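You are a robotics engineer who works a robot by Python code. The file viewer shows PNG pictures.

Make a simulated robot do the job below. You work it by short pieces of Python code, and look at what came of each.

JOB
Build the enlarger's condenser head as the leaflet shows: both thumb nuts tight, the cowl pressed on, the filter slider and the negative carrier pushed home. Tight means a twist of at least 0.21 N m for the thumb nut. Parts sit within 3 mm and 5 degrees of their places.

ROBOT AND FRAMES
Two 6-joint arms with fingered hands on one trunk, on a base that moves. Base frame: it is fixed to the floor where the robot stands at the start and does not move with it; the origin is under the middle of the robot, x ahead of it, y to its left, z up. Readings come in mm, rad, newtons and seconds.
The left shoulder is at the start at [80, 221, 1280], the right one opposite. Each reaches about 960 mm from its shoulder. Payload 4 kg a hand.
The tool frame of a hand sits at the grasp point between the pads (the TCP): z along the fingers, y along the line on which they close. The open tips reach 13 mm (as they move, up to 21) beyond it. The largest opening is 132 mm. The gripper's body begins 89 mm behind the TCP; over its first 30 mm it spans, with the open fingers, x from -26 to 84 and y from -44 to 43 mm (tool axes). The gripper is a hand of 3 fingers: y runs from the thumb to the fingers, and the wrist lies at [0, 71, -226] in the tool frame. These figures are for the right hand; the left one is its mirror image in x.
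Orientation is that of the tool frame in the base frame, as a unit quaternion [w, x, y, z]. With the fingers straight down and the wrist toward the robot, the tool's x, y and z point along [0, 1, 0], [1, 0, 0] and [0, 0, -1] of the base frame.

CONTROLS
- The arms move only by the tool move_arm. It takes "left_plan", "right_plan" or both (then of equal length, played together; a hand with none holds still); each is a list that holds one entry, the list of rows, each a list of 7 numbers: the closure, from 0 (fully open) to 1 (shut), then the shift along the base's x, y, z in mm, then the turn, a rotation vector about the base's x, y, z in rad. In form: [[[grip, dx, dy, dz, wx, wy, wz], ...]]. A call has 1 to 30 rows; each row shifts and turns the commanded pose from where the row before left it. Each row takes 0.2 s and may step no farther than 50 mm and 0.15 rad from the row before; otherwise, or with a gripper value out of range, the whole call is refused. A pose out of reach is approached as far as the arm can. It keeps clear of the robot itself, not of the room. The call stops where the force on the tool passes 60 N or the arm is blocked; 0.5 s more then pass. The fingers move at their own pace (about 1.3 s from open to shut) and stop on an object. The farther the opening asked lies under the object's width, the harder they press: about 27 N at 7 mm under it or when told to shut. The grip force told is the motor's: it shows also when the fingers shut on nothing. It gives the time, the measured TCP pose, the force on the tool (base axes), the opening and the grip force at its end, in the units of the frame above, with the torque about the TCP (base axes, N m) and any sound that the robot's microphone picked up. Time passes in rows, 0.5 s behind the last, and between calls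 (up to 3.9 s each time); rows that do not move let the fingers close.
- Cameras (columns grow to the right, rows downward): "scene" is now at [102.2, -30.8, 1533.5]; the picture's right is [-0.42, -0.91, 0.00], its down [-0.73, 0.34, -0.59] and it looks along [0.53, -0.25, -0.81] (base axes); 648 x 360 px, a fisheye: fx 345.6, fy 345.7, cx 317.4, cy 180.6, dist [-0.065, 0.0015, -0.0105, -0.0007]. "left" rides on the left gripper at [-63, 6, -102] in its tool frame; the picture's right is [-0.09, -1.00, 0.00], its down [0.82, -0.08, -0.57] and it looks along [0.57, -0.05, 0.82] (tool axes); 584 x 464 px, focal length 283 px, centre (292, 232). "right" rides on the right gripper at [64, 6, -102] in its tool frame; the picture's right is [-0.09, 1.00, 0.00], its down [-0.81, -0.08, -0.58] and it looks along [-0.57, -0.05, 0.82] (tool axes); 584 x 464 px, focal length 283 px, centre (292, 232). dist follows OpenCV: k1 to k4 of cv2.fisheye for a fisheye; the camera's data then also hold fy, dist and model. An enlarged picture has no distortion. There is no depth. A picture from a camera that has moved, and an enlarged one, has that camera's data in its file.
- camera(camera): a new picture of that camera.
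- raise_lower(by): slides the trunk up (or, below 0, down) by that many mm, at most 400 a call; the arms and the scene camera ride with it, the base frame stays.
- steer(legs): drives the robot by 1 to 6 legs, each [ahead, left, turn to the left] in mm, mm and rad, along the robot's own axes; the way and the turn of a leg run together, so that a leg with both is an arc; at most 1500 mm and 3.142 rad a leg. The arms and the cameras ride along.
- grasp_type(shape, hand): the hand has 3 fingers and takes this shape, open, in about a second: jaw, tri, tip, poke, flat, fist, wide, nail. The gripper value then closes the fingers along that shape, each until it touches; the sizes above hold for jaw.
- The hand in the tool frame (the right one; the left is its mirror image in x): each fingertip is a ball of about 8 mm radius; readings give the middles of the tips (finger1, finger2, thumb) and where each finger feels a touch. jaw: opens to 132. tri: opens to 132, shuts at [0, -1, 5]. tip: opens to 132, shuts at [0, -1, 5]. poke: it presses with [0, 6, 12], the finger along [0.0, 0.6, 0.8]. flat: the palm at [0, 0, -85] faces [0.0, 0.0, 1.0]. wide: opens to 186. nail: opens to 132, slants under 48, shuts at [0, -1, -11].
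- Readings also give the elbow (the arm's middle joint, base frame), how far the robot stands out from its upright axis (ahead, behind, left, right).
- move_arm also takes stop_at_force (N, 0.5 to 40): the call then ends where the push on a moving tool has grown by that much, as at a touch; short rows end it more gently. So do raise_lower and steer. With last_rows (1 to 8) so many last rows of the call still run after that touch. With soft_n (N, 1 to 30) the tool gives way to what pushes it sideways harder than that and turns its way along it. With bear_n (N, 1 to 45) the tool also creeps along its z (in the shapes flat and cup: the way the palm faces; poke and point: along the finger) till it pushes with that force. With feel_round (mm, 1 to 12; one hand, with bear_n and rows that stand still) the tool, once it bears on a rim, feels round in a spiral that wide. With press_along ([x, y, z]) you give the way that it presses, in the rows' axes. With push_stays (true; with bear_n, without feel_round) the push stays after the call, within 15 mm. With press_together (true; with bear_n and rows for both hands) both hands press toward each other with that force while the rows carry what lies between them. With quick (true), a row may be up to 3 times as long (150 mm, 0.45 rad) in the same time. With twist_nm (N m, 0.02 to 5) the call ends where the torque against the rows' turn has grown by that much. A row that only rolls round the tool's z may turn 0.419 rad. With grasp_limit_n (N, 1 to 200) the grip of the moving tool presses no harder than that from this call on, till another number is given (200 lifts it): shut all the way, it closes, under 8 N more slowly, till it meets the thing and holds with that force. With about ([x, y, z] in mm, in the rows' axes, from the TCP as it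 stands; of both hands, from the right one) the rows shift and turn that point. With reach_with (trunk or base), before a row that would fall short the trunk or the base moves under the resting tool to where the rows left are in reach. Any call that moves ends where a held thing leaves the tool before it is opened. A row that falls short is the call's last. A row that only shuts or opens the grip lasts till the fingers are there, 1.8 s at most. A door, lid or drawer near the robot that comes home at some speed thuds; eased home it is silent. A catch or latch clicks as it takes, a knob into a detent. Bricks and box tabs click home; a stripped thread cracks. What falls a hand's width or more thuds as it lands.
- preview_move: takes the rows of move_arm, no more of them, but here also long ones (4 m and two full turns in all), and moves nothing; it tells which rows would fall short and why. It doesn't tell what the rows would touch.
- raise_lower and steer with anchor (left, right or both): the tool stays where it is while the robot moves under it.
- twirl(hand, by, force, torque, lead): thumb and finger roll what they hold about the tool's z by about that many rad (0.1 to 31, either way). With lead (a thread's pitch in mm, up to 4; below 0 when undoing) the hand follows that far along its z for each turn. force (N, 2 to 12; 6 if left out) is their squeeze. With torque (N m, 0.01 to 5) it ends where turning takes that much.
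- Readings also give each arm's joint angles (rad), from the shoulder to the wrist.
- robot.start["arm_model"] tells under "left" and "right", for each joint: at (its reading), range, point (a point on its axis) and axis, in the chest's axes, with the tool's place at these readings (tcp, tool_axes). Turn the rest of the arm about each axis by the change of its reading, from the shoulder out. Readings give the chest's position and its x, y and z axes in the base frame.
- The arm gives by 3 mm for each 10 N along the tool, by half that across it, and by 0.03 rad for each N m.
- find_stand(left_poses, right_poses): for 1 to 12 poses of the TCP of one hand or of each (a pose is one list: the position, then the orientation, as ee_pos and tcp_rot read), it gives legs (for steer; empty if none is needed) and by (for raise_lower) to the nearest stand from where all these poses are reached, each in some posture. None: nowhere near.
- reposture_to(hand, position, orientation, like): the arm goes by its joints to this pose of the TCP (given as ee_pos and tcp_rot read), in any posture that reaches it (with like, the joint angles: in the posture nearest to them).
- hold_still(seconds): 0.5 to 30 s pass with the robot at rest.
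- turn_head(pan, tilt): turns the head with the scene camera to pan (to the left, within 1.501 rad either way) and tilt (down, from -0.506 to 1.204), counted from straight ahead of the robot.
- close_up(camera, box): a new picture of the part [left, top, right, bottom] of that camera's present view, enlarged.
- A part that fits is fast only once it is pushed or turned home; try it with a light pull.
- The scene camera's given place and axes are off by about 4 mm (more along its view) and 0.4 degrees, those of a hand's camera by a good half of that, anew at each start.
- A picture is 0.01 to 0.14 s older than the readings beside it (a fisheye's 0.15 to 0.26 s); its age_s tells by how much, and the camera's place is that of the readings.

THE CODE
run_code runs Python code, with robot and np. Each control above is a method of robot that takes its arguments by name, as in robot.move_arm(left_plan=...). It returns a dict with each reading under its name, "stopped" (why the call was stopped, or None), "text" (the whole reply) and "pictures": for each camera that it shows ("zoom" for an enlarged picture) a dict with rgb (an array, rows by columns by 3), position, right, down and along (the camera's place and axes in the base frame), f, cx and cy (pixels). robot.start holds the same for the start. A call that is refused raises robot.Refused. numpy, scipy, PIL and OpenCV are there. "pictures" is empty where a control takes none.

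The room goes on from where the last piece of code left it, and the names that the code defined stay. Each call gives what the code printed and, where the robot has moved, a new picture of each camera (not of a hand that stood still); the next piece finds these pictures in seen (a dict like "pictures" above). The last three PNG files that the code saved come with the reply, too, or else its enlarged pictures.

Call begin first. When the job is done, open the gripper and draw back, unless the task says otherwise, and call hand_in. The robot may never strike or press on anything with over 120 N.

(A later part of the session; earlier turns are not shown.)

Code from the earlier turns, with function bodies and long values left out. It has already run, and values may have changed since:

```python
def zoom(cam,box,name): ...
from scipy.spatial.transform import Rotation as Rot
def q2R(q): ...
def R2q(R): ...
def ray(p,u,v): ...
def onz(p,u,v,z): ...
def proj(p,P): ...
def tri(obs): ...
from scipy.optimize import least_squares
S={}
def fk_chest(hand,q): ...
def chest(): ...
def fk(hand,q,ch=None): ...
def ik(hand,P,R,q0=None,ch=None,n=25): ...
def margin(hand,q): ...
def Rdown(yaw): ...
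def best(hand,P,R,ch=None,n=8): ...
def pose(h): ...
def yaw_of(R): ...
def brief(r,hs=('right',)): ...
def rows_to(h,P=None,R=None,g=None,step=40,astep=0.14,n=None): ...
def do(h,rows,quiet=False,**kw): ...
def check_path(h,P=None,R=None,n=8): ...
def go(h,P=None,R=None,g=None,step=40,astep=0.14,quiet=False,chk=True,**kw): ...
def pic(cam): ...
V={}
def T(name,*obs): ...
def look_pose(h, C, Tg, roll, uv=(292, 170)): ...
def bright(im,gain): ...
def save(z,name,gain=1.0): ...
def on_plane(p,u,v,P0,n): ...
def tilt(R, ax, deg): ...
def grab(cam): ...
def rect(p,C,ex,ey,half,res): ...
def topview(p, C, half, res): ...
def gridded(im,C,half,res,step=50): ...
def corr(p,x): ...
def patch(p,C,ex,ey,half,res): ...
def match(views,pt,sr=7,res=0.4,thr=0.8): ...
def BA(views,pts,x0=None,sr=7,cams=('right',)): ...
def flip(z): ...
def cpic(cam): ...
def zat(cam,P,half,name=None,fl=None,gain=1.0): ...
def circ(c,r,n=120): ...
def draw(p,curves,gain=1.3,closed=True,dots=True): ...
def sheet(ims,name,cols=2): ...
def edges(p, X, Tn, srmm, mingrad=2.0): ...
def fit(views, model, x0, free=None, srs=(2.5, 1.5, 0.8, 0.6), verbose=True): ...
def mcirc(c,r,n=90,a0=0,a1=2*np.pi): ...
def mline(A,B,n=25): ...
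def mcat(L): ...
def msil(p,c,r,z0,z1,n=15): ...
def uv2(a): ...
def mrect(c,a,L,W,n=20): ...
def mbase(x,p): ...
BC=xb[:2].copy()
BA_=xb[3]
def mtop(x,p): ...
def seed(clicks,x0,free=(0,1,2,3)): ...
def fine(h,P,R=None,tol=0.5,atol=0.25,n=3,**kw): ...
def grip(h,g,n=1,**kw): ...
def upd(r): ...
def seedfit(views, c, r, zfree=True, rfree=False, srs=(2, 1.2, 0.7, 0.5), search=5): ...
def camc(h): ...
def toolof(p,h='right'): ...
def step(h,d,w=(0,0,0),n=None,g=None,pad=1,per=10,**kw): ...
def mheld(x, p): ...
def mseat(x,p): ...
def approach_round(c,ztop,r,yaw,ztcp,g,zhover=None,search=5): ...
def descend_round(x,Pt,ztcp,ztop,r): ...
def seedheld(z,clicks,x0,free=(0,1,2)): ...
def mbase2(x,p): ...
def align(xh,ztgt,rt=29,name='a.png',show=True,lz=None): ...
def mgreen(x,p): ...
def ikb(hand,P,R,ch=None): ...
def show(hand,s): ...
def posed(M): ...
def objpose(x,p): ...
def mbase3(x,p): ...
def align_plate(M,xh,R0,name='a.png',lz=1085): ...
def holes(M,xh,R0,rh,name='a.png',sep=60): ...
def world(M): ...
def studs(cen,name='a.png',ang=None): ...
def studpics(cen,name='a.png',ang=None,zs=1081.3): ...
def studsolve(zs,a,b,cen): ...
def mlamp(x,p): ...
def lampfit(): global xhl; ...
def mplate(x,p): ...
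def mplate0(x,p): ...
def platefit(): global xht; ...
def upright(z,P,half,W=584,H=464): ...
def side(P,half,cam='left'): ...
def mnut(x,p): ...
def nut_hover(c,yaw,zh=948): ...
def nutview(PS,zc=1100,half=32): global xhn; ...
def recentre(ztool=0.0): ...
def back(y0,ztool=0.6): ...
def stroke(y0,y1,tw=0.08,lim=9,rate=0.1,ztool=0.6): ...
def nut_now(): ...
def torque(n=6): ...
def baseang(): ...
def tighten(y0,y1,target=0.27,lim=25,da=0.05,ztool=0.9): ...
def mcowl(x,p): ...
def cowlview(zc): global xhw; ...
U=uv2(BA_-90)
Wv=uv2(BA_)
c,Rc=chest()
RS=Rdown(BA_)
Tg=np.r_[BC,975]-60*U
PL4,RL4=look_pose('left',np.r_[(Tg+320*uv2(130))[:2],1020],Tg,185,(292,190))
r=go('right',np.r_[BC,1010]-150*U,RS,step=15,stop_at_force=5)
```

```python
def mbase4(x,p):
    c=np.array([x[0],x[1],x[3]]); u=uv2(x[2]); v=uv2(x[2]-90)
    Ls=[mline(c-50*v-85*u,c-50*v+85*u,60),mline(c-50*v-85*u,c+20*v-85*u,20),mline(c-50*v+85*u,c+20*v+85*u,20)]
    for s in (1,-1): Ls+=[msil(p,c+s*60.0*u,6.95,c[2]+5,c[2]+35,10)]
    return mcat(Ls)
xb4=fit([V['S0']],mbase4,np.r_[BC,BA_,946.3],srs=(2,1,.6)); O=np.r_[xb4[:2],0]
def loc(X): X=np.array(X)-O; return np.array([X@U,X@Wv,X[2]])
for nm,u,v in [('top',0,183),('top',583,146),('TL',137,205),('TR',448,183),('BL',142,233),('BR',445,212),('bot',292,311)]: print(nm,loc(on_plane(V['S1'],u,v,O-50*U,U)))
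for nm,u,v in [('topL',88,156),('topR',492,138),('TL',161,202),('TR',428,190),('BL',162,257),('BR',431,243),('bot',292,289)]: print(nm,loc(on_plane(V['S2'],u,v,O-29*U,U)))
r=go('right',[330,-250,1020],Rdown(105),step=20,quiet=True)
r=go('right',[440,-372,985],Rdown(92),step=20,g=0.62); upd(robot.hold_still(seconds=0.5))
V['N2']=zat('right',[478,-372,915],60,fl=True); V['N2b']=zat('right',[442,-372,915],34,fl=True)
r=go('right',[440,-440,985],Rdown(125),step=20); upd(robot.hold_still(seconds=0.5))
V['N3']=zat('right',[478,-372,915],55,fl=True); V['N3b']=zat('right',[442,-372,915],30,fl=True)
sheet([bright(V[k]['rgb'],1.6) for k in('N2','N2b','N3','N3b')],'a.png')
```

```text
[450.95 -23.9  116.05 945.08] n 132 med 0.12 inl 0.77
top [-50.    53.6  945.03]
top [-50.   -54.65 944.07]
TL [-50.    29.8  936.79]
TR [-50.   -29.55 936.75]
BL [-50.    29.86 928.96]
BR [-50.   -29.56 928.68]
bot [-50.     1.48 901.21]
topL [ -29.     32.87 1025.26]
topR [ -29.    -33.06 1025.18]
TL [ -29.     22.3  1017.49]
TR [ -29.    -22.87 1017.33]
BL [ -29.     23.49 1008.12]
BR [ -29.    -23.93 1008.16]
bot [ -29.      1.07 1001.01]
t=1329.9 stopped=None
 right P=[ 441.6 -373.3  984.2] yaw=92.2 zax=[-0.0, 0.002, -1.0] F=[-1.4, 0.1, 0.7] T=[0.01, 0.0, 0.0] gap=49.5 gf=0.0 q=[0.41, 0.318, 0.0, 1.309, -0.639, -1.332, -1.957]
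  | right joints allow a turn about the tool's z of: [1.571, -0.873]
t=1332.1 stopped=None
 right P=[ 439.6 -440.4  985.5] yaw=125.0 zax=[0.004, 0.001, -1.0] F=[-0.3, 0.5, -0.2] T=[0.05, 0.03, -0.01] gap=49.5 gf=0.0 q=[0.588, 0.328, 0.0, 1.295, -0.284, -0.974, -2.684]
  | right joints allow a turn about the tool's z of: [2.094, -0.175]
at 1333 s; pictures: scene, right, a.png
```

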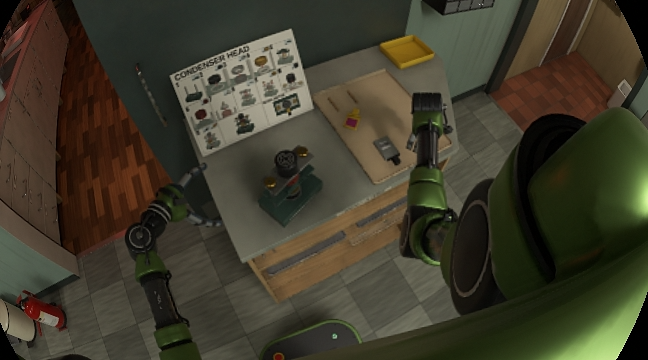

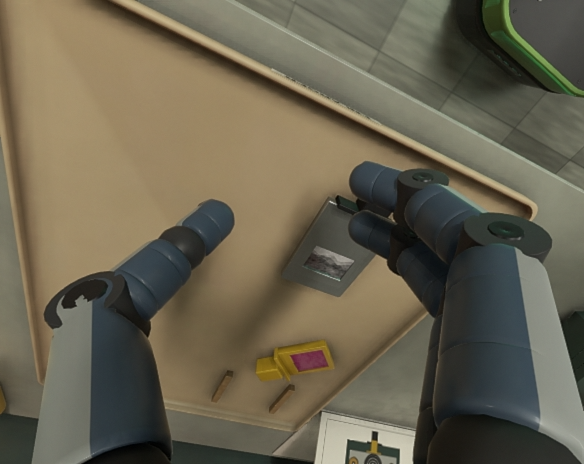

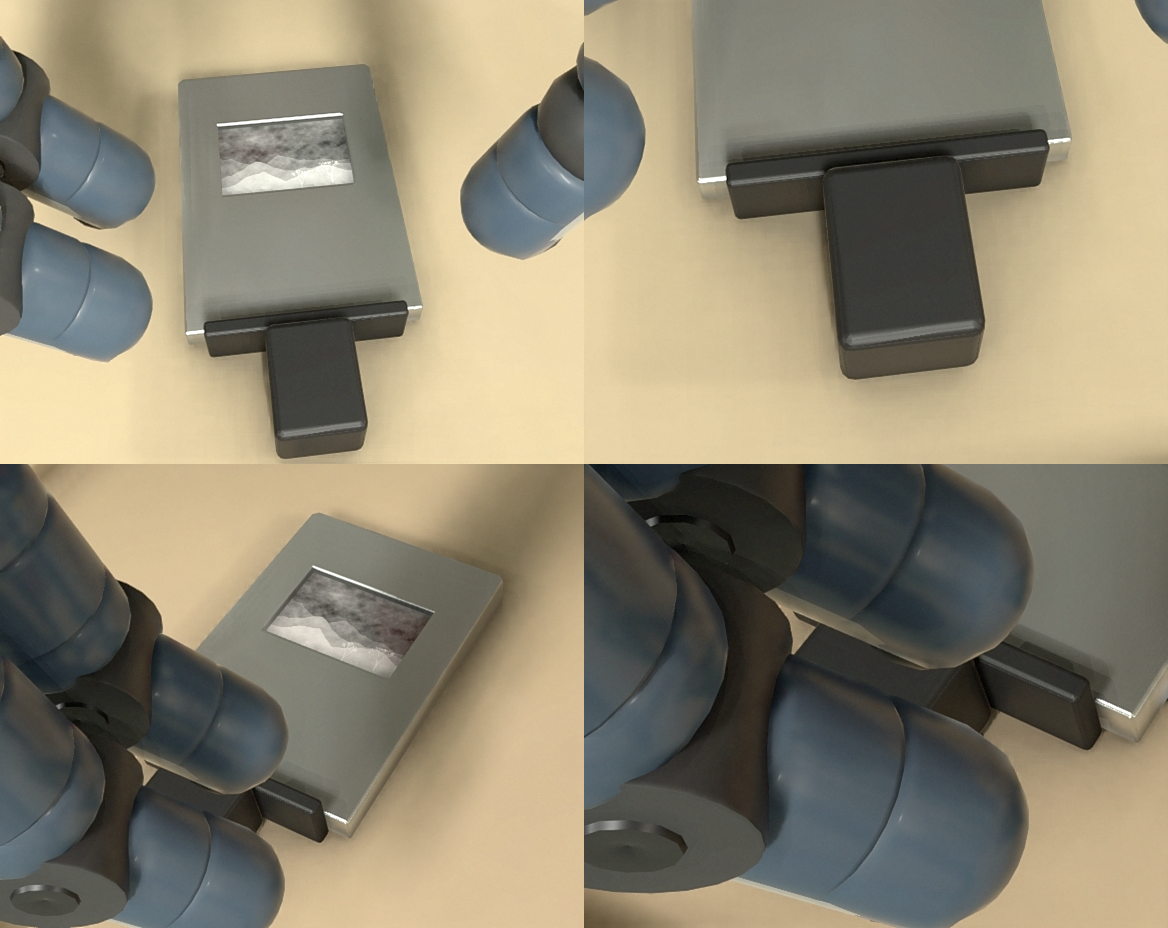

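```python
for nm,a,b in [('tipL',('N2',180,80),('N3',315,48)),('tipR',('N2',369,64),('N3',502,114)),('win1',('N2',219,123),('N3',313,104)),('win2',('N2',344,114),('N3',434,151)),('win3',('N2',355,183),('N3',393,216)),('win4',('N2',222,196),('N3',266,166)),('rearR top',('N2b',486,141),('N3b',551,251)),('rearR bot',('N2b',484,160),('N3b',553,277)),('flange top R',('N2b',462,136),('N3b',498,226)),('flange bot R',('N2b',458,184),('N3b',504,285))]:
    T(nm,a,b)
N1=V['N1']
for nm,u,v in [('handle end top',123,288),('handle end bot',135,347),('handle fl top',225,255),('handle fl bot',228,310)]: print(nm,on_plane(N1,u,v,[0,-384.8,0],[0.02,1,0]))
for nm,u,v in [('flange top',266,293),('flange bot',268,342),('flange top in',276,290)]: print(nm,on_plane(N1,u,v,[0,-399,0],[0.02,1,0]))
for nm,u,v in [('body top',293,324),('body bot',293,350),('tip top',570,203),('tip bot',568,226)]: print(nm,on_plane(N1,u,v,[0,-402,0],[0.0,1,0]))
for zz in (922,924): print(zz,[onz(V['N2b'],u,v,zz) for u,v in[(241,170),(377,156),(401,328),(253,343)]])
print([onz(V['N2b'],u,v,921) for u,v in[(143,166),(463,131),(146,184),(464,148)]])
```

```text
tipL [ 532.12 -341.38  913.91] [0.51 0.51]
tipR [ 535.05 -398.3   914.16] [0.51 0.51]
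win1 [ 514.49 -353.15  913.98] [0.15 0.15]
win2 [ 516.06 -389.08  913.65] [0.2 0.2]
win3 [ 494.08 -390.21  911.38] [0.73 0.73]
win4 [ 491.94 -353.81  911.37] [0.73 0.73]
rearR top [ 455.71 -402.86  912.25] [0.74 0.74]
rearR bot [ 454.86 -403.1   906.89] [0.69 0.69]
flange top R [ 452.84 -397.97  919.67] [0.28 0.28]
flange bot R [ 450.66 -398.35  907.48] [0.52 0.52]
handle end top [ 420.38 -393.21  930.6 ]
handle end bot [ 420.74 -393.21  914.82]
handle fl top [ 443.97 -393.68  929.97]
handle fl bot [ 443.4  -393.67  915.67]
flange top [ 446.1  -407.92  928.86]
flange bot [ 445.76 -407.92  915.99]
flange top in [ 448.45 -407.97  928.7 ]
body top [ 455.13 -402.    912.71]
body bot [ 454.79 -402.    905.44]
tip top [ 530.62 -402.    916.57]
tip bot [ 531.06 -402.    910.06]
922 [array([ 448.02, -365.09,  922.  ]), array([ 449.04, -384.84,  922.  ]), array([ 424.28, -385.7 ,  922.  ]), array([ 423.47, -365.95,  922.  ])]
924 [array([ 447.14, -365.14,  924.  ]), array([ 448.15, -384.65,  924.  ]), array([ 423.69, -385.5 ,  924.  ]), array([ 422.89, -366.  ,  924.  ])]
[array([ 449.91, -350.88,  921.  ]), array([ 452.71, -398.  ,  921.  ]), array([ 447.1 , -351.36,  921.  ]), array([ 450.  , -397.77,  921.  ])]
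at 1333 s; pictures: none, as the robot has not moved
```

```python
import inspect
r=robot.hold_still(seconds=0.5); upd(r)
print(r['text'][:3000])
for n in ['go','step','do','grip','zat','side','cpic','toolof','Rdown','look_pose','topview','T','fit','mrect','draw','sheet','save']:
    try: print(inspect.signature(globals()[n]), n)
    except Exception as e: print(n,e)
a=cpic('scene'); b=cpic('right'); c=cpic('left')
from PIL import Image
Image.fromarray(a['rgb']).save('s.png');Image.fromarray(b['rgb']).save('r.png');Image.fromarray(c['rgb']).save('l.png')
```

```text
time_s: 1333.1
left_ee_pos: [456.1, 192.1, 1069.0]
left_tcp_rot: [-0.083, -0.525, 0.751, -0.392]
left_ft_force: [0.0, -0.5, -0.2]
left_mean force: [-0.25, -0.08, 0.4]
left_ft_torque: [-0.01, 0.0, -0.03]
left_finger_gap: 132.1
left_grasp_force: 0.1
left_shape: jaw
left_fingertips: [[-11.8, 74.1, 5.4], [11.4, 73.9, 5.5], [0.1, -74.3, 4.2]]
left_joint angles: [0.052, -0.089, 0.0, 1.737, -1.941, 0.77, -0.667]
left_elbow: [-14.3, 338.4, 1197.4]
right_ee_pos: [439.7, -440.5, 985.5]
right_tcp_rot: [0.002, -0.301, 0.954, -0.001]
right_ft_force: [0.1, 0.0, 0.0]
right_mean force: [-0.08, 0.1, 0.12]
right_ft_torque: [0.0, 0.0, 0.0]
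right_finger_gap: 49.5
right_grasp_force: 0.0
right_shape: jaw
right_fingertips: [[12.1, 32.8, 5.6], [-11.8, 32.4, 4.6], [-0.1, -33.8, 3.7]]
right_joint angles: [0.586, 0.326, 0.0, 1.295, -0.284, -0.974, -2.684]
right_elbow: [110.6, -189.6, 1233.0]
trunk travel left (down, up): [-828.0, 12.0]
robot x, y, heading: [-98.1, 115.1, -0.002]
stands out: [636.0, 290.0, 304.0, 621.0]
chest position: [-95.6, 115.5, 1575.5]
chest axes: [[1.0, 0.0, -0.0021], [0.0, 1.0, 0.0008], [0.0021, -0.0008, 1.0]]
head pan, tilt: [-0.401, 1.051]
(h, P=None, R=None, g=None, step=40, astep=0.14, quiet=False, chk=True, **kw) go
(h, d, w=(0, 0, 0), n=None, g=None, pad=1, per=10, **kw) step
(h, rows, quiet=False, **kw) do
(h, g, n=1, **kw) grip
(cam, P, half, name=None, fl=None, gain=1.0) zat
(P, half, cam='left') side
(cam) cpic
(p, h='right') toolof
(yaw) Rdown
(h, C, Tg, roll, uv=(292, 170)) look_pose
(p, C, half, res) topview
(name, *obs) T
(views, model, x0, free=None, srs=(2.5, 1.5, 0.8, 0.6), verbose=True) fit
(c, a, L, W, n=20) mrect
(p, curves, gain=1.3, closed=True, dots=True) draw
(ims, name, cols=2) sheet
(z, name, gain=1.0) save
at 1333 s; pictures: scene, s.png, r.png, l.png
```

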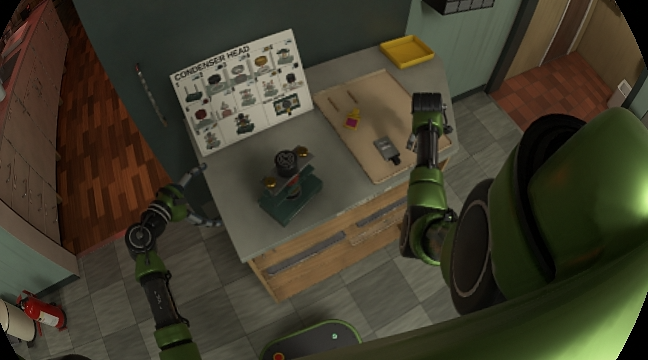

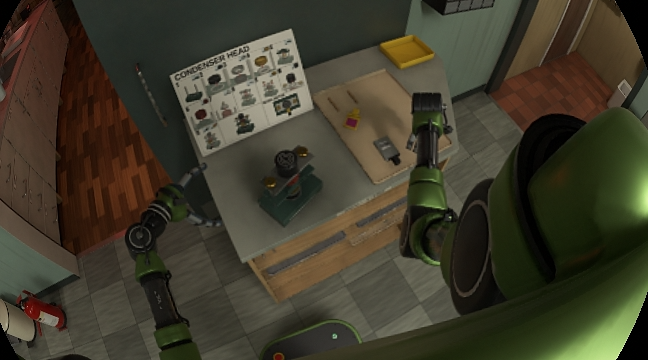

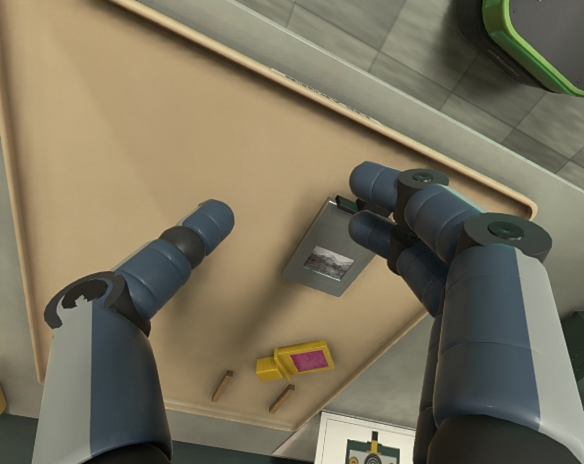

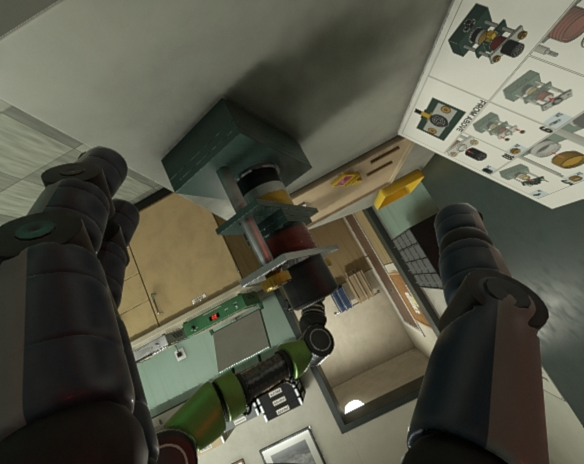

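```python
z=robot.close_up(camera='scene',box=[190,70,320,155])['pictures']['zoom']
Image.fromarray(z['rgb']).save('a.png')
z=robot.close_up(camera='left',box=[400,0,584,150])['pictures']['zoom']
Image.fromarray(z['rgb'][::-1,::-1]).save('b.png')
z=robot.close_up(camera='right',box=[240,170,420,400])['pictures']['zoom']
Image.fromarray(z['rgb']).save('c.png')
```

```text
at 1333 s; pictures: a.png, b.png, c.png
```

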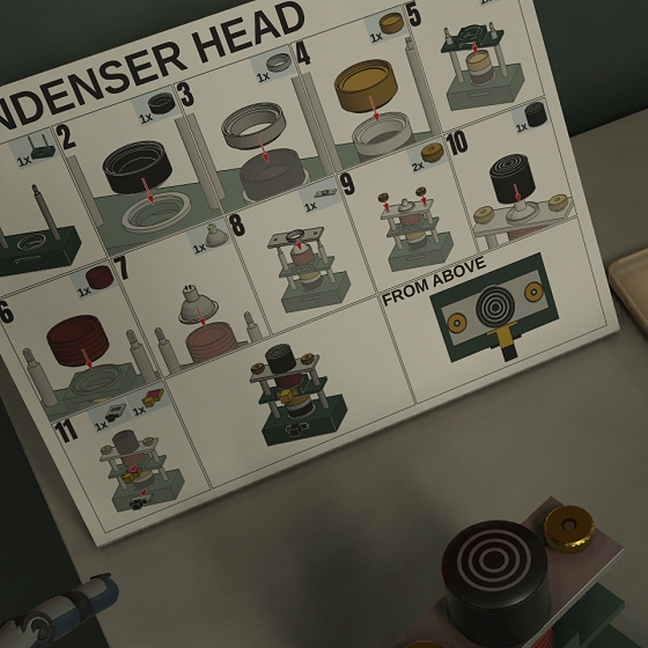

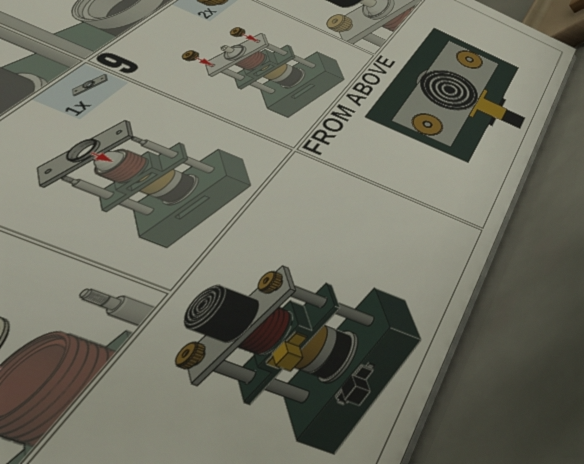

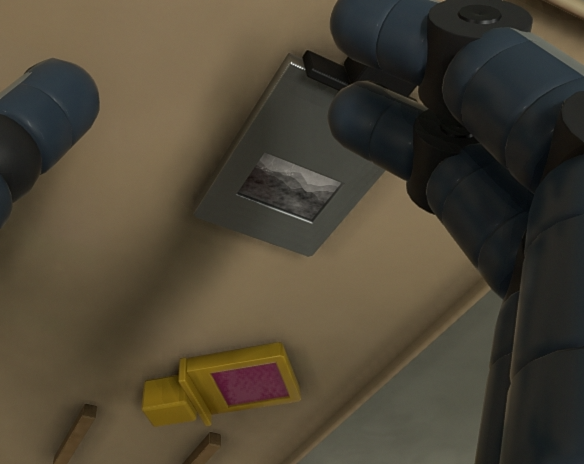

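```python
r=go('right',[438.5,-368,965],Rdown(92.5),g=0.42)
step('right',[0,0,0],pad=1,quiet=True)
V['k1']=zat('right',[470,-373,913],70,'a.png',fl=False,gain=1.4)
V['k1h']=zat('right',[443,-375,917],32,'b.png',fl=False,gain=1.8)
print(pose('right'),S['right_fingertips'])
```

```text
t=1334.6 stopped=None
 right P=[ 438.5 -367.4  964.5] yaw=92.5 zax=[0.0, -0.002, -1.0] F=[0.8, -0.1, -0.1] T=[0.04, 0.01, 0.01] gap=76.8 gf=0.0 q=[0.4, 0.309, 0.0, 1.258, -0.651, -1.29, -1.916]
  | right joints allow a turn about the tool's z of: [5.061, -0.873]
(array([ 438.7, -367.6,  964.5]), array([[-1.  , -0.05, -0.  ],
       [-0.05,  1.  , -0.  ],
       [ 0.  ,  0.  , -1.  ]])) [[12.1, 46.8, 5.9], [-12.0, 45.7, 5.2], [-0.2, -47.8, 3.6]]
at 1335 s; pictures: scene, right, a.png, b.png
```

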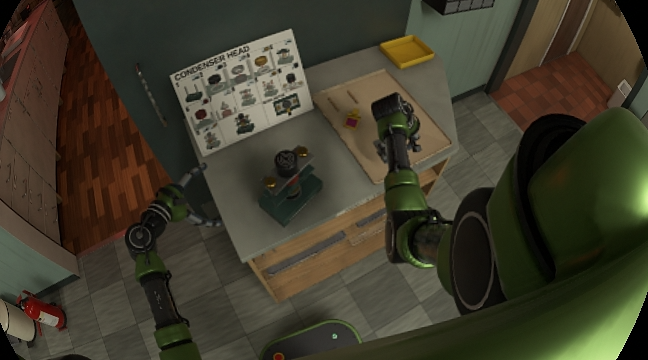

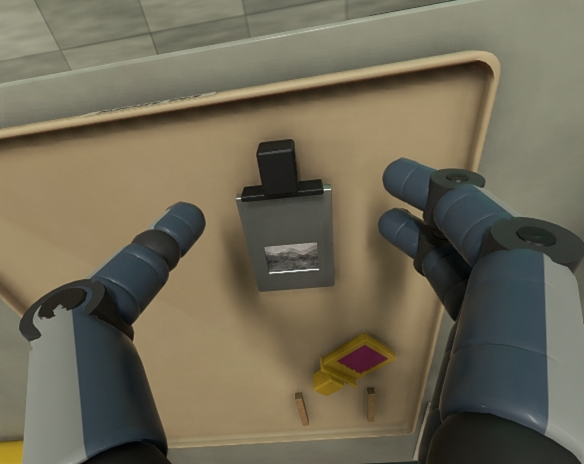

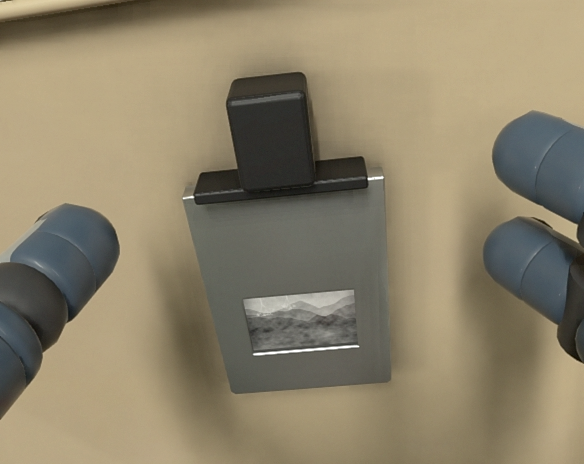

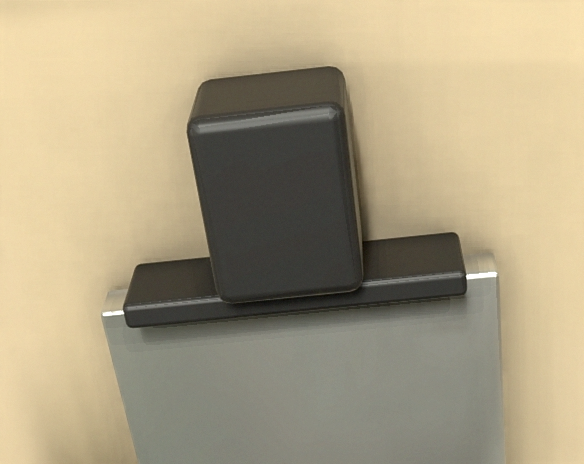

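```python
p=V['k1']
for n,(u,v),z in [('tipL',(231,393),913),('tipR',(391,383),913),('backL',(183,195),913),('backR',(384,175),913)]:
    print(n,onz(p,u,v,z).round(1))
p=V['k1h']
for n,(u,v),z in [('hL0',(188,122),922),('hR0',(346,104),922),('hL1',(220,303),922),('hR1',(364,289),922),('fL1',(125,327),920),('fR1',(467,294),920),('fL0',(124,308),920),('fR0',(466,276),920),('fbL',(134,265),906),('fbR',(459,232),906),('hbL',(202,82),906),('hbR',(343,66),906)]:
    print(n,onz(p,u,v,z).round(1))
r=go('right',[520,-352,955],Rdown(92.5),quiet=True); step('right',[0,0,0],pad=1,quiet=True)
V['k2']=zat('right',[475,-373,913],65,'a.png',fl=False,gain=1.4)
r=go('right',[470,-372,965],Rdown(92.5),quiet=True)
r=go('right',[400,-372,965],Rdown(92.5),quiet=True); step('right',[0,0,0],pad=1,quiet=True)
V['k3']=zat('right',[465,-373,913],55,'b.png',fl=False,gain=1.4)
```

```text
tipL [ 535.5 -399.4  913. ]
tipR [ 533.3 -341.5  913. ]
backL [ 454.3 -403.3  913. ]
backR [ 451.  -346.1  913. ]
hL0 [ 424.4 -386.1  922. ]
hR0 [ 423.2 -366.4  922. ]
hL1 [ 449.7 -384.9  922. ]
hR1 [ 448.6 -365.2  922. ]
fL1 [ 453.8 -398.9  920. ]
fR1 [ 451.1 -351.1  920. ]
fL0 [ 450.8 -398.6  920. ]
fR0 [ 448.3 -351.2  920. ]
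fbL [ 451.  -399.2  906. ]
fbR [ 448.2 -351.   906. ]
hbL [ 424.5 -385.9  906. ]
hbR [ 423.3 -366.7  906. ]
at 1339 s; pictures: scene, right, a.png, b.png
```

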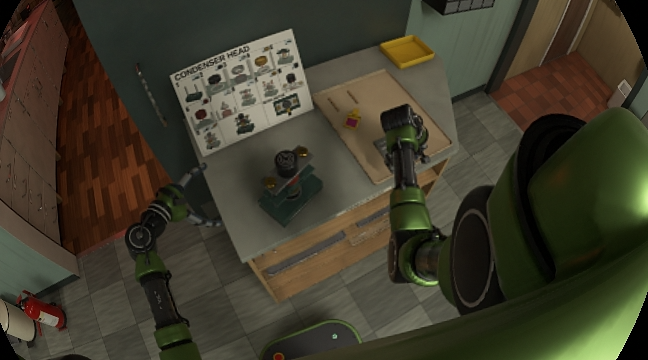

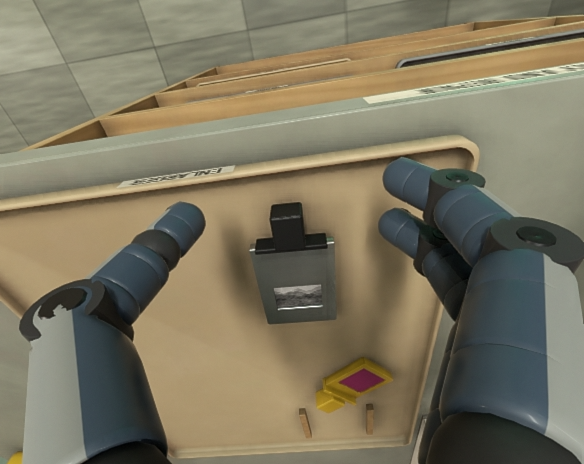

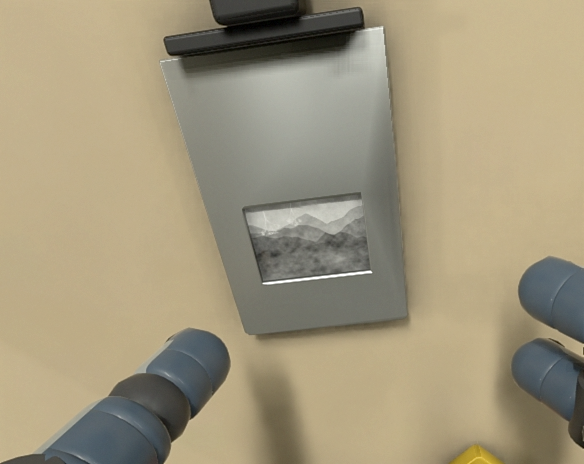

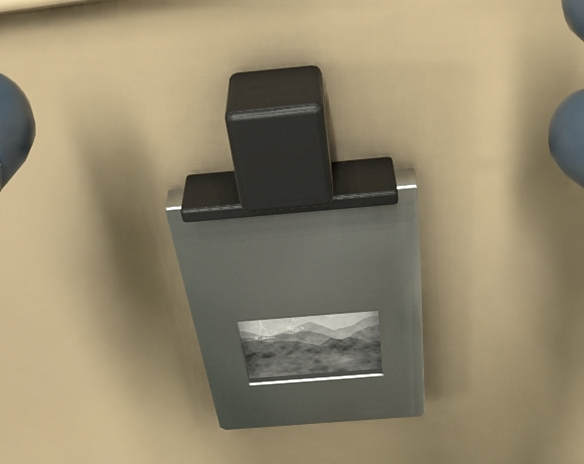

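```python
T('tipL',('k1',231,393),('k2',247,335),('k3',219,429))
T('tipR',('k1',391,383),('k2',409,319),('k3',424,415))
T('backL',('k1',183,197),('k2',161,62),('k3',167,208))
T('backR',('k1',384,177),('k2',384,27),('k3',417,186))
T('winL0',('k1',243,298),('k2',243,208),('k3',238,322))
T('winR0',('k1',355,289),('k2',361,193),('k3',380,311))
T('winL1',('k1',253,355),('k2',262,284),('k3',249,385))
T('winR1',('k1',359,348),('k2',372,273),('k3',383,376))
T('flL',('k1',195,204),('k2',165,42),('k3',182,222))
T('flR',('k1',368,188),('k2',363,13),('k3',398,203))
```

```text
tipL [ 535.09 -398.48  913.12] [0.86 0.22 0.64]
tipR [ 532.16 -340.8   913.33] [1.   0.15 0.98]
backL [ 454.71 -402.56  913.03] [0.84 0.16 1.  ]
backR [ 451.22 -345.49  913.17] [0.7  0.31 0.98]
winL0 [ 491.33 -389.37  914.13] [0.68 0.25 0.92]
winR0 [ 489.24 -353.77  914.31] [0.66 0.51 1.16]
winL1 [ 515.66 -388.56  914.25] [0.78 0.19 0.97]
winR1 [ 514.28 -352.42  914.  ] [0.81 0.18 0.9 ]
flL [ 451.31 -397.15  922.81] [1.07 0.37 0.72]
flR [ 448.92 -350.62  922.51] [1.19 0.23 1.05]
at 1339 s; pictures: none, as the robot has not moved
```

```python
KD=2.7; KF=np.array([449.6,-375.0,906.])
Pk=KF-9.5*uv2(KD)+7*uv2(KD+90)
print(Pk)
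r=go('right',[Pk[0],Pk[1],945],Rdown(90+KD),quiet=True)
r=go('right',[Pk[0],Pk[1],926],Rdown(90+KD),step=10,quiet=True,stop_at_force=4)
r=step('right',[0,0,-8],per=0.7,stop_at_force=1.5)
print(S['right_ee_pos'],S['right_ft_force'],S['right_fingertips'],[l for l in r['text'].split('\n') if 'touch' in l])
V['k4']=zat('right',[455,-370,915],50,'a.png',fl=False,gain=1.5)
```

```text
[ 439.78 -368.46  906.  ]
t=1343.7 stopped=stopped in row 9 (right hand): the force on the tool changed by as much as was asked; the commanded pose now lies on the row's line, as far along as the tool got
 right P=[ 438.9 -368.9  921. ] yaw=93.0 zax=[-0.0, 0.004, -1.0] F=[-0.6, 0.3, 0.5] T=[0.04, -0.02, -0.01] gap=76.9 gf=0.1 q=[0.405, 0.34, 0.0, 1.086, -0.674, -1.169, -1.84]
  | right joints allow a turn about the tool's z of: [1.222, -0.873]
  | stopped in row 9 (right hand): the force on the tool changed by as much as was asked; the commanded pose now lies on the row's line, as far along as the tool got
[438.9, -368.9, 921.0] [-0.6, 0.3, 0.5] [[11.4, 46.2, 5.5], [-12.0, 45.7, 5.2], [-0.2, -47.8, 3.6]] []
at 1344 s; pictures: scene, right, a.png
```

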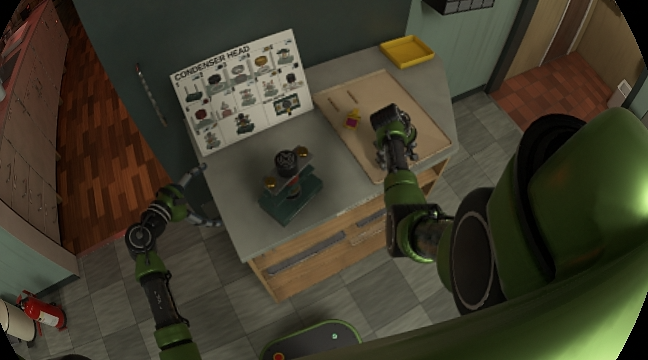

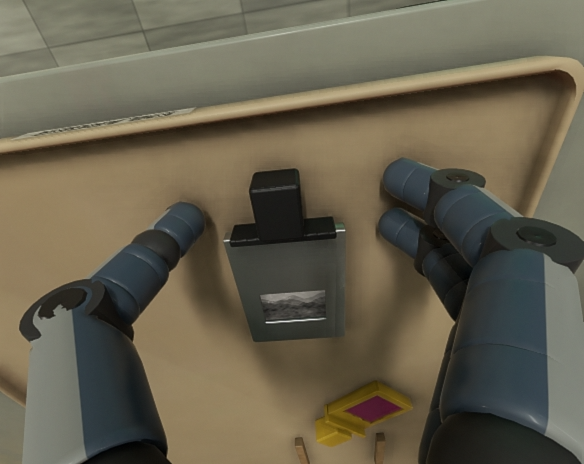

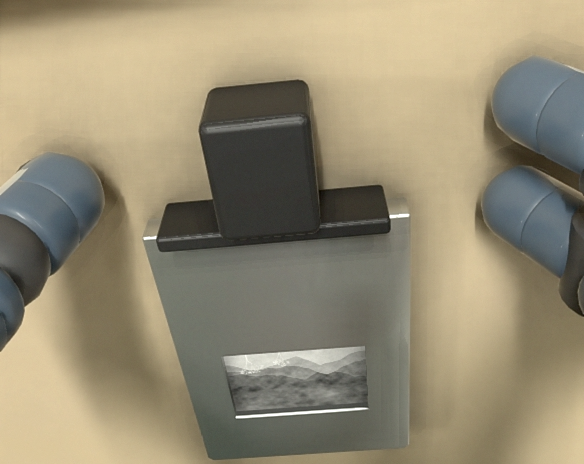

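```python
def mcar(W=57.6,L=81.5,th=7.3):
    # origin: flange inner face, centreline, underside; x toward tip
    return mcat([mline([2,W/2,th],[L,W/2,th],30),mline([2,-W/2,th],[L,-W/2,th],30),mline([L,-W/2,th],[L,W/2,th],20)])
p=V['k4']; Pt,Rt=toolof(p); print(Pt,yaw_of(Rt))
for n,(u,v),z in [('fbL',(165,205),906.5),('fbR',(382,186),906.5),('hbL',(210,90),906.5),('hbR',(304,80),906.5),('hL0',(199,126),921.5),('hR0',(312,116),921.5),('backL',(143,239),913.2),('backR',(410,216),913.2),('tipL',(205,460),913.2),('tipR',(409,445),913.2),('fL1',(158,252),920),('fR1',(390,233),920)]:
    X=onz(p,u,v,z); print(n,X.round(1),((X-Pt)@Rt).round(1))
tips=np.array(S['right_fingertips'])
th=np.linspace(0,2*np.pi,30)
def ballc(p,C,r=8):
    d=C-p['position']; d/=np.linalg.norm(d); a=np.cross(d,[0,0,1.]); a/=np.linalg.norm(a); b=np.cross(d,a)
    return C+r*(np.cos(th)[:,None]*a+np.sin(th)[:,None]*b)
Image.fromarray(draw(p,[ballc(p,Pt+Rt@t) for t in tips])).save('a.png')
```

```text
[ 440.22 -369.26  920.82] 92.9129837628748
fbL [ 450.9 -398.   906.5] [ -9.3 -29.3  14.2]
fbR [ 448.2 -350.   906.5] [-9.  18.8 14.3]
hbL [ 424.3 -384.7  906.5] [ 16.6 -14.6  14.3]
hbR [ 423.1 -366.1  906.5] [16.9  4.  14.4]
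hL0 [ 424.7 -385.1  921.5] [ 16.3 -15.   -0.7]
hR0 [ 423.7 -365.   921.5] [16.3  5.1 -0.6]
backL [ 455.2 -402.3  913.2] [-13.3 -33.8   7.5]
backR [ 451.8 -344.8  913.2] [-12.8  23.9   7.7]
tipL [ 535.8 -399.1  913.2] [-94.  -34.7   7.3]
tipR [ 531.6 -340.1  913.2] [-92.8  24.5   7.4]
fL1 [ 453.6 -397.6  920. ] [-12.  -29.    0.7]
fR1 [ 451.  -349.9  920. ] [-11.8  18.8   0.8]
at 1344 s; pictures: a.png
```

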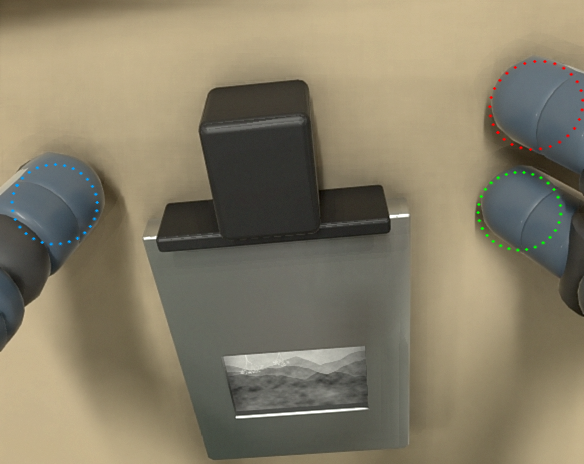

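```python
r=step('right',0.6*uv2(KD)+1.8*uv2(KD+90)+np.array([0,0,0.1]),quiet=True)
grip('right',0.58,1,grasp_limit_n=4)
V['k5']=zat('right',[455,-370,915],50,'a.png',fl=False,gain=1.5)
grip('right',1.0,1,grasp_limit_n=4)
grip('right',1.0,3)
V['k6']=zat('right',[460,-370,915],55,'b.png',fl=False,gain=1.5)
```

```text
grip 0.58 gap 55.2 gf 0.1 tips [[12.6, 35.6, 5.0], [-12.7, 36.1, 5.2], [-0.1, -35.6, 4.0]] F [-0.3, 0.0, 0.4] P [440.2, -367.4, 921.3] [] None
 grip 1.0 gap 36.4 gf 0.1 tips [[12.1, 21.5, 4.7], [-11.6, 29.9, 5.1], [0.8, -26.0, 3.9]] F [-0.2, 0.1, 0.6] P [440.1, -367.5, 921.3] [] None
 grip 1.0 gap 30.0 gf 3.8 tips [[12.3, 8.8, 4.9], [-11.6, 29.9, 5.1], [0.5, -27.0, 3.7]] F [-1.1, 0.1, -0.3] P [440.1, -367.3, 921.3] ['right_touch: [[11.5, 1.9, 5.3], -, -]'] None
at 1348 s; pictures: scene, right, a.png, b.png
```

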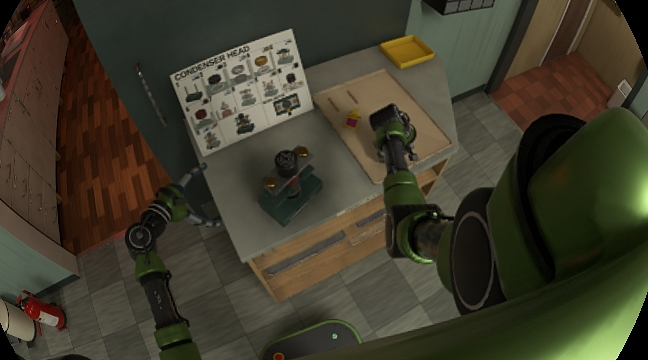

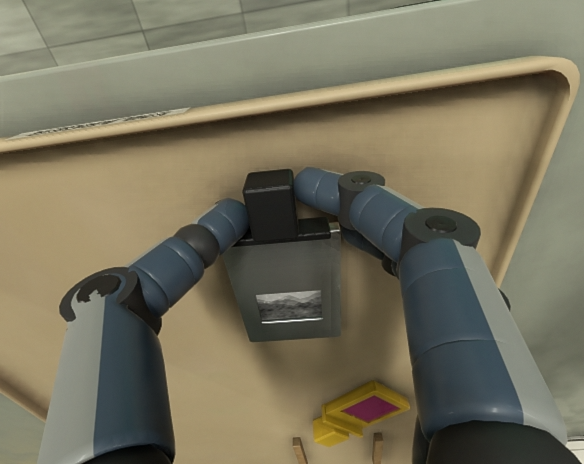

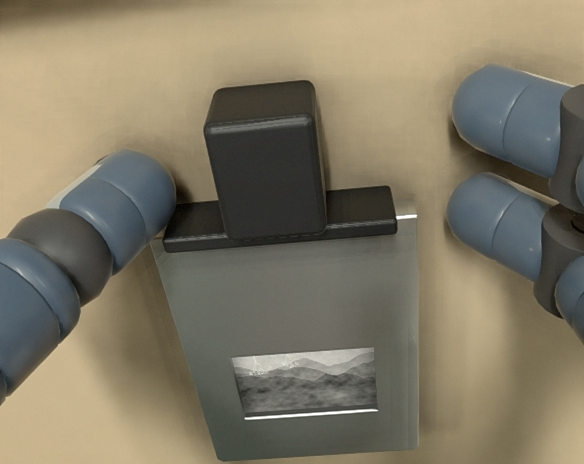

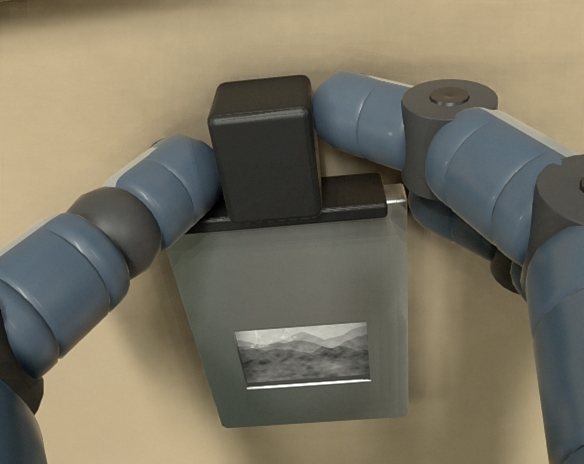

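```python
grip('right',1.0,4,grasp_limit_n=14)
V['k7']=zat('right',[460,-370,915],55,'a.png',fl=False,gain=1.5)
r=step('right',[0,0,6],per=2,pad=4)
print(S['right_fingertips'],S.get('right_touch'),S.get('right_mean force'))
V['k8']=zat('right',[460,-370,921],55,'b.png',fl=False,gain=1.5)
```

```text
grip 1.0 gap 27.8 gf 14.0 tips [[11.9, 7.8, 4.1], [-11.9, 26.7, 4.7], [0.0, -24.2, 3.1]] F [-0.5, -0.2, 0.1] P [440.0, -367.5, 921.3] ['right_touch: [[10.4, 2.6, 3.9], [-13.3, 21.8, 6.4], [0.3, -17.3, 3.0]]'] None
t=1350.5 stopped=None
 right P=[ 441.6 -367.2  927.7] yaw=93.0 zax=[-0.0, 0.004, -1.0] F=[-0.1, 0.2, 0.4] T=[0.01, -0.01, -0.02] gap=25.0 gf=14.1 q=[0.4, 0.337, 0.0, 1.11, -0.67, -1.189, -1.847]
  | right_touch: [[11.1, 3.4, 4.9], [-13.8, 21.2, 11.7], [-0.3, -16.3, 4.2]]
  | right joints allow a turn about the tool's z of: [1.396, -0.873]
[[12.2, 10.6, 5.1], [-12.2, 23.8, 4.5], [-0.9, -21.9, 2.8]] [[11.1, 3.4, 4.9], [-13.8, 21.2, 11.7], [-0.3, -16.3, 4.2]] [0.06, -0.16, -0.26]
at 1351 s; pictures: scene, right, a.png, b.png
```

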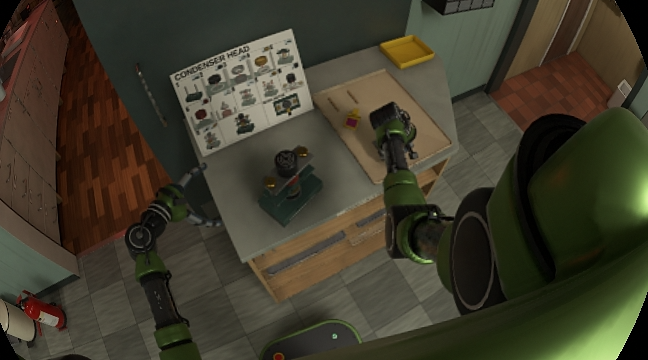

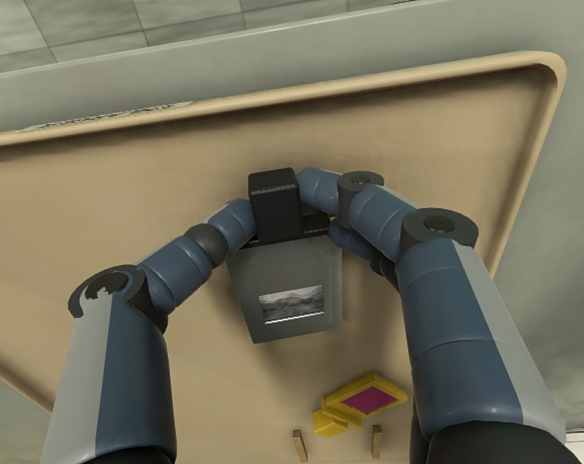

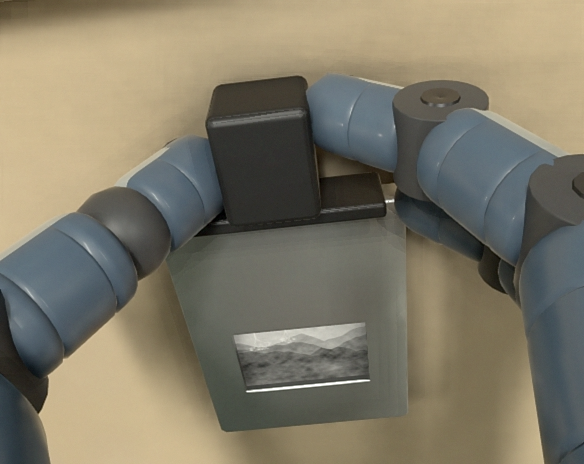

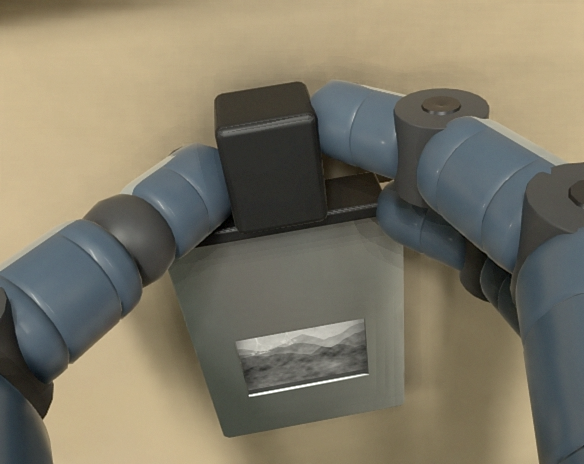

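```python
def pnp_tool(p,pts,x0=None):
    Pt,Rt=toolof(p); Xo=np.array([a for a,_ in pts],float); uv=np.array([b for _,b in pts],float)
    R0=np.array([[-1,0,0],[0,1,0],[0,0,-1.]])
    def res(x):
        Q=R0@Rot.from_rotvec(np.radians(x[3:])).as_matrix()
        return (proj(p,Pt+(Xo@Q.T+x[:3])@Rt.T)-uv).ravel()
    s=least_squares(res,np.array([-12,-7,14,0,0,0.]) if x0 is None else x0); print(s.x.round(2),'res',np.abs(s.fun).round(1)); return s.x
def carpts(tL,tR,w0L,w0R,w1L,w1R,hL,hR):
    P=[([81,-28.9,7],tL),([81,28.9,7],tR),([38,-18,7.7],w0L),([38,18,7.7],w0R),([62,-18,7.7],w1L),([62,18,7.7],w1R),([-28.3,-10,15.3],hL),([-28.3,10,15.3],hR)]
    return [a for a in P if a[1] is not None]
x=pnp_tool(V['k5'],carpts((216,460),(418,447),(232,357),(374,348),(245,419),(378,410),(204,127),(319,116)))
x=pnp_tool(V['k7'],carpts((220,431),(408,415),(234,335),(365,322),(246,391),(370,380),(206,120),(311,110)))
x=pnp_tool(V['k8'],carpts((224,437),(403,405),(235,341),(364,319),(249,396),(369,374),(216,130),(318,116)))
```

```text
[-11.42  -6.61  13.78  -0.21   0.09   0.05] res [1.4 0.3 0.6 0.8 3.  0.2 0.8 1.1 0.7 0.6 0.1 0.3 1.  0.1 0.3 0.6]
[-12.29  -7.37  14.12  -1.34  -0.4    0.61] res [1.7 0.  0.3 0.1 2.8 0.7 0.8 0.1 0.1 0.2 0.2 0.3 0.6 0.7 0.  0.6]
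[-12.95  -6.97  16.24  -7.27   0.46   0.63] res [0.1 0.3 0.6 0.2 0.6 0.4 0.7 0.8 0.3 0.4 0.8 0.6 0.3 1.1 0.1 0.7]
at 1351 s; pictures: none, as the robot has not moved
```

```python
r=step('right',[0,0,5],per=2,pad=3)
print(S['right_fingertips'],S.get('right_touch'),S.get('right_mean force'))
V['k9']=zat('right',[461,-370,926],55,'a.png',fl=False,gain=1.5)
r=upd(robot.hold_still(seconds=10))
print(S['right_fingertips'],S.get('right_touch'),S.get('right_mean force'))
V['k10']=zat('right',[461,-370,926],55,'b.png',fl=False,gain=1.5)
```

```text
t=1351.8 stopped=None
 right P=[ 440.5 -367.1  931.4] yaw=93.0 zax=[-0.002, 0.004, -1.0] F=[-0.2, 0.3, -1.3] T=[-0.01, 0.04, 0.0] gap=24.5 gf=14.3 q=[0.4, 0.33, 0.0, 1.134, -0.667, -1.203, -1.861]
  | right_touch: [[10.9, 3.3, 5.2], [-15.2, 22.0, 13.0], [-0.9, -15.4, 3.8]]
  | right joints allow a turn about the tool's z of: [1.396, -0.873]
[[12.0, 8.3, 3.7], [-12.2, 23.4, 3.8], [-0.9, -21.9, 2.8]] [[10.9, 3.3, 5.2], [-15.2, 22.0, 13.0], [-0.9, -15.4, 3.8]] [-0.61, 0.03, -1.06]
[[12.0, 8.3, 3.7], [-12.2, 23.4, 3.8], [-0.3, -22.8, 3.8]] [[10.9, 2.8, 4.1], [-14.9, 21.9, 13.7], [-0.2, -16.7, 4.4]] [-0.02, 0.04, -0.85]
at 1362 s; pictures: scene, right, a.png, b.png
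```

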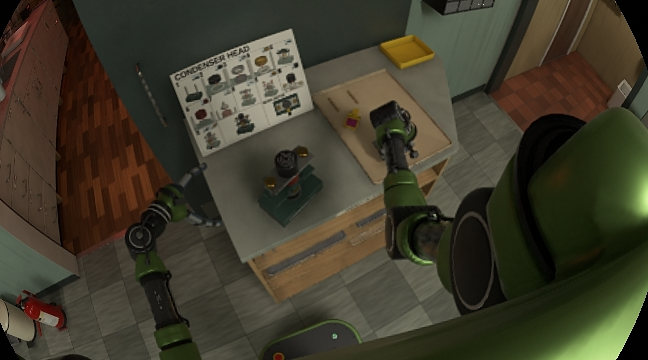

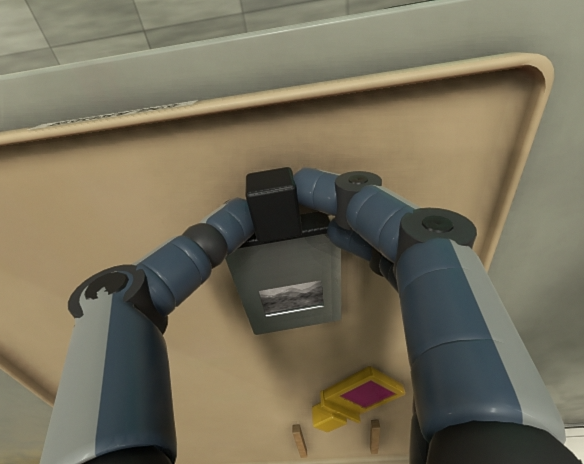

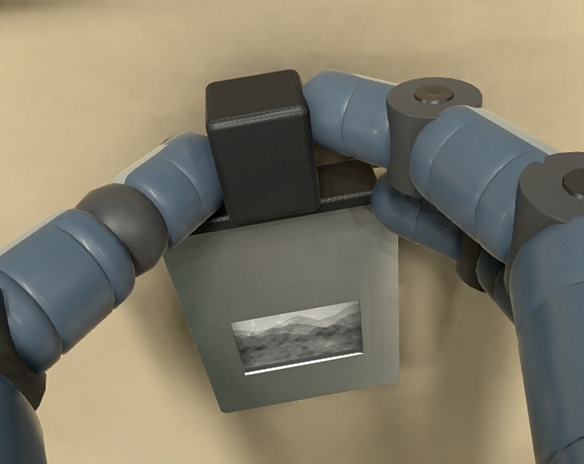

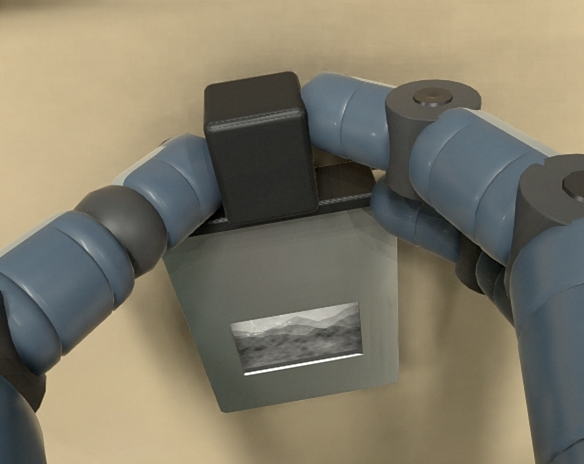

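```python
x=pnp_tool(V['k9'],carpts((221,413),(399,381),(231,322),(359,300),(245,375),(364,353),(206,117),(307,104)))
x=pnp_tool(V['k10'],carpts((221,413),(399,381),(230,323),(358,302),(244,376),(363,354),(205,120),(305,106)))
print(S['right_ee_pos'])
```

```text
[-12.25  -7.41  18.    -6.49   2.71   1.51] res [0.8 0.6 0.2 1.4 1.3 0.7 0.  1.1 0.1 1.1 0.6 0.2 0.2 2.2 0.7 1.6]
[-12.21  -7.68  18.09  -6.37   3.05   1.6 ] res [0.5 0.9 0.5 1.9 0.9 0.6 0.2 1.8 0.6 1.4 0.3 0.1 0.8 1.9 1.1 1. ]
[440.7, -367.1, 931.6]
at 1362 s; pictures: none, as the robot has not moved
```

```python
r=step('right',[0,0,6],per=2,pad=3)
r=upd(robot.hold_still(seconds=3))
print(S['right_fingertips'],S.get('right_touch'),S.get('right_mean force'))
V['k11']=zat('right',[461,-370,932],55,'a.png',fl=False,gain=1.5)
Image.fromarray(side([480,-373,920],70)['rgb'] if isinstance(side([480,-373,920],70),dict) else side([480,-373,920],70)).save('b.png')
z=zat('scene',[470,-373,920],70,'c.png',gain=1.5)
```

```text
t=1363.1 stopped=None
 right P=[ 440.9 -369.1  938. ] yaw=93.0 zax=[-0.002, 0.004, -1.0] F=[0.4, 0.4, -1.8] T=[-0.02, 0.06, 0.02] gap=24.4 gf=13.9 q=[0.401, 0.326, 0.0, 1.159, -0.661, -1.218, -1.874]
  | right_touch: [[11.0, 2.1, 3.9], [-14.3, 21.9, 12.6], [0.2, -17.3, 3.8]]
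  | right joints allow a turn about the tool's z of: [1.571, -0.873]
[[12.1, 8.3, 4.7], [-12.2, 23.4, 3.8], [0.4, -23.0, 3.3]] [[11.2, 3.1, 4.4], [-14.7, 22.2, 13.6], [0.0, -17.1, 4.1]] [-0.11, -0.07, -1.02]
at 1366 s; pictures: scene, right, a.png, b.png, c.png
```

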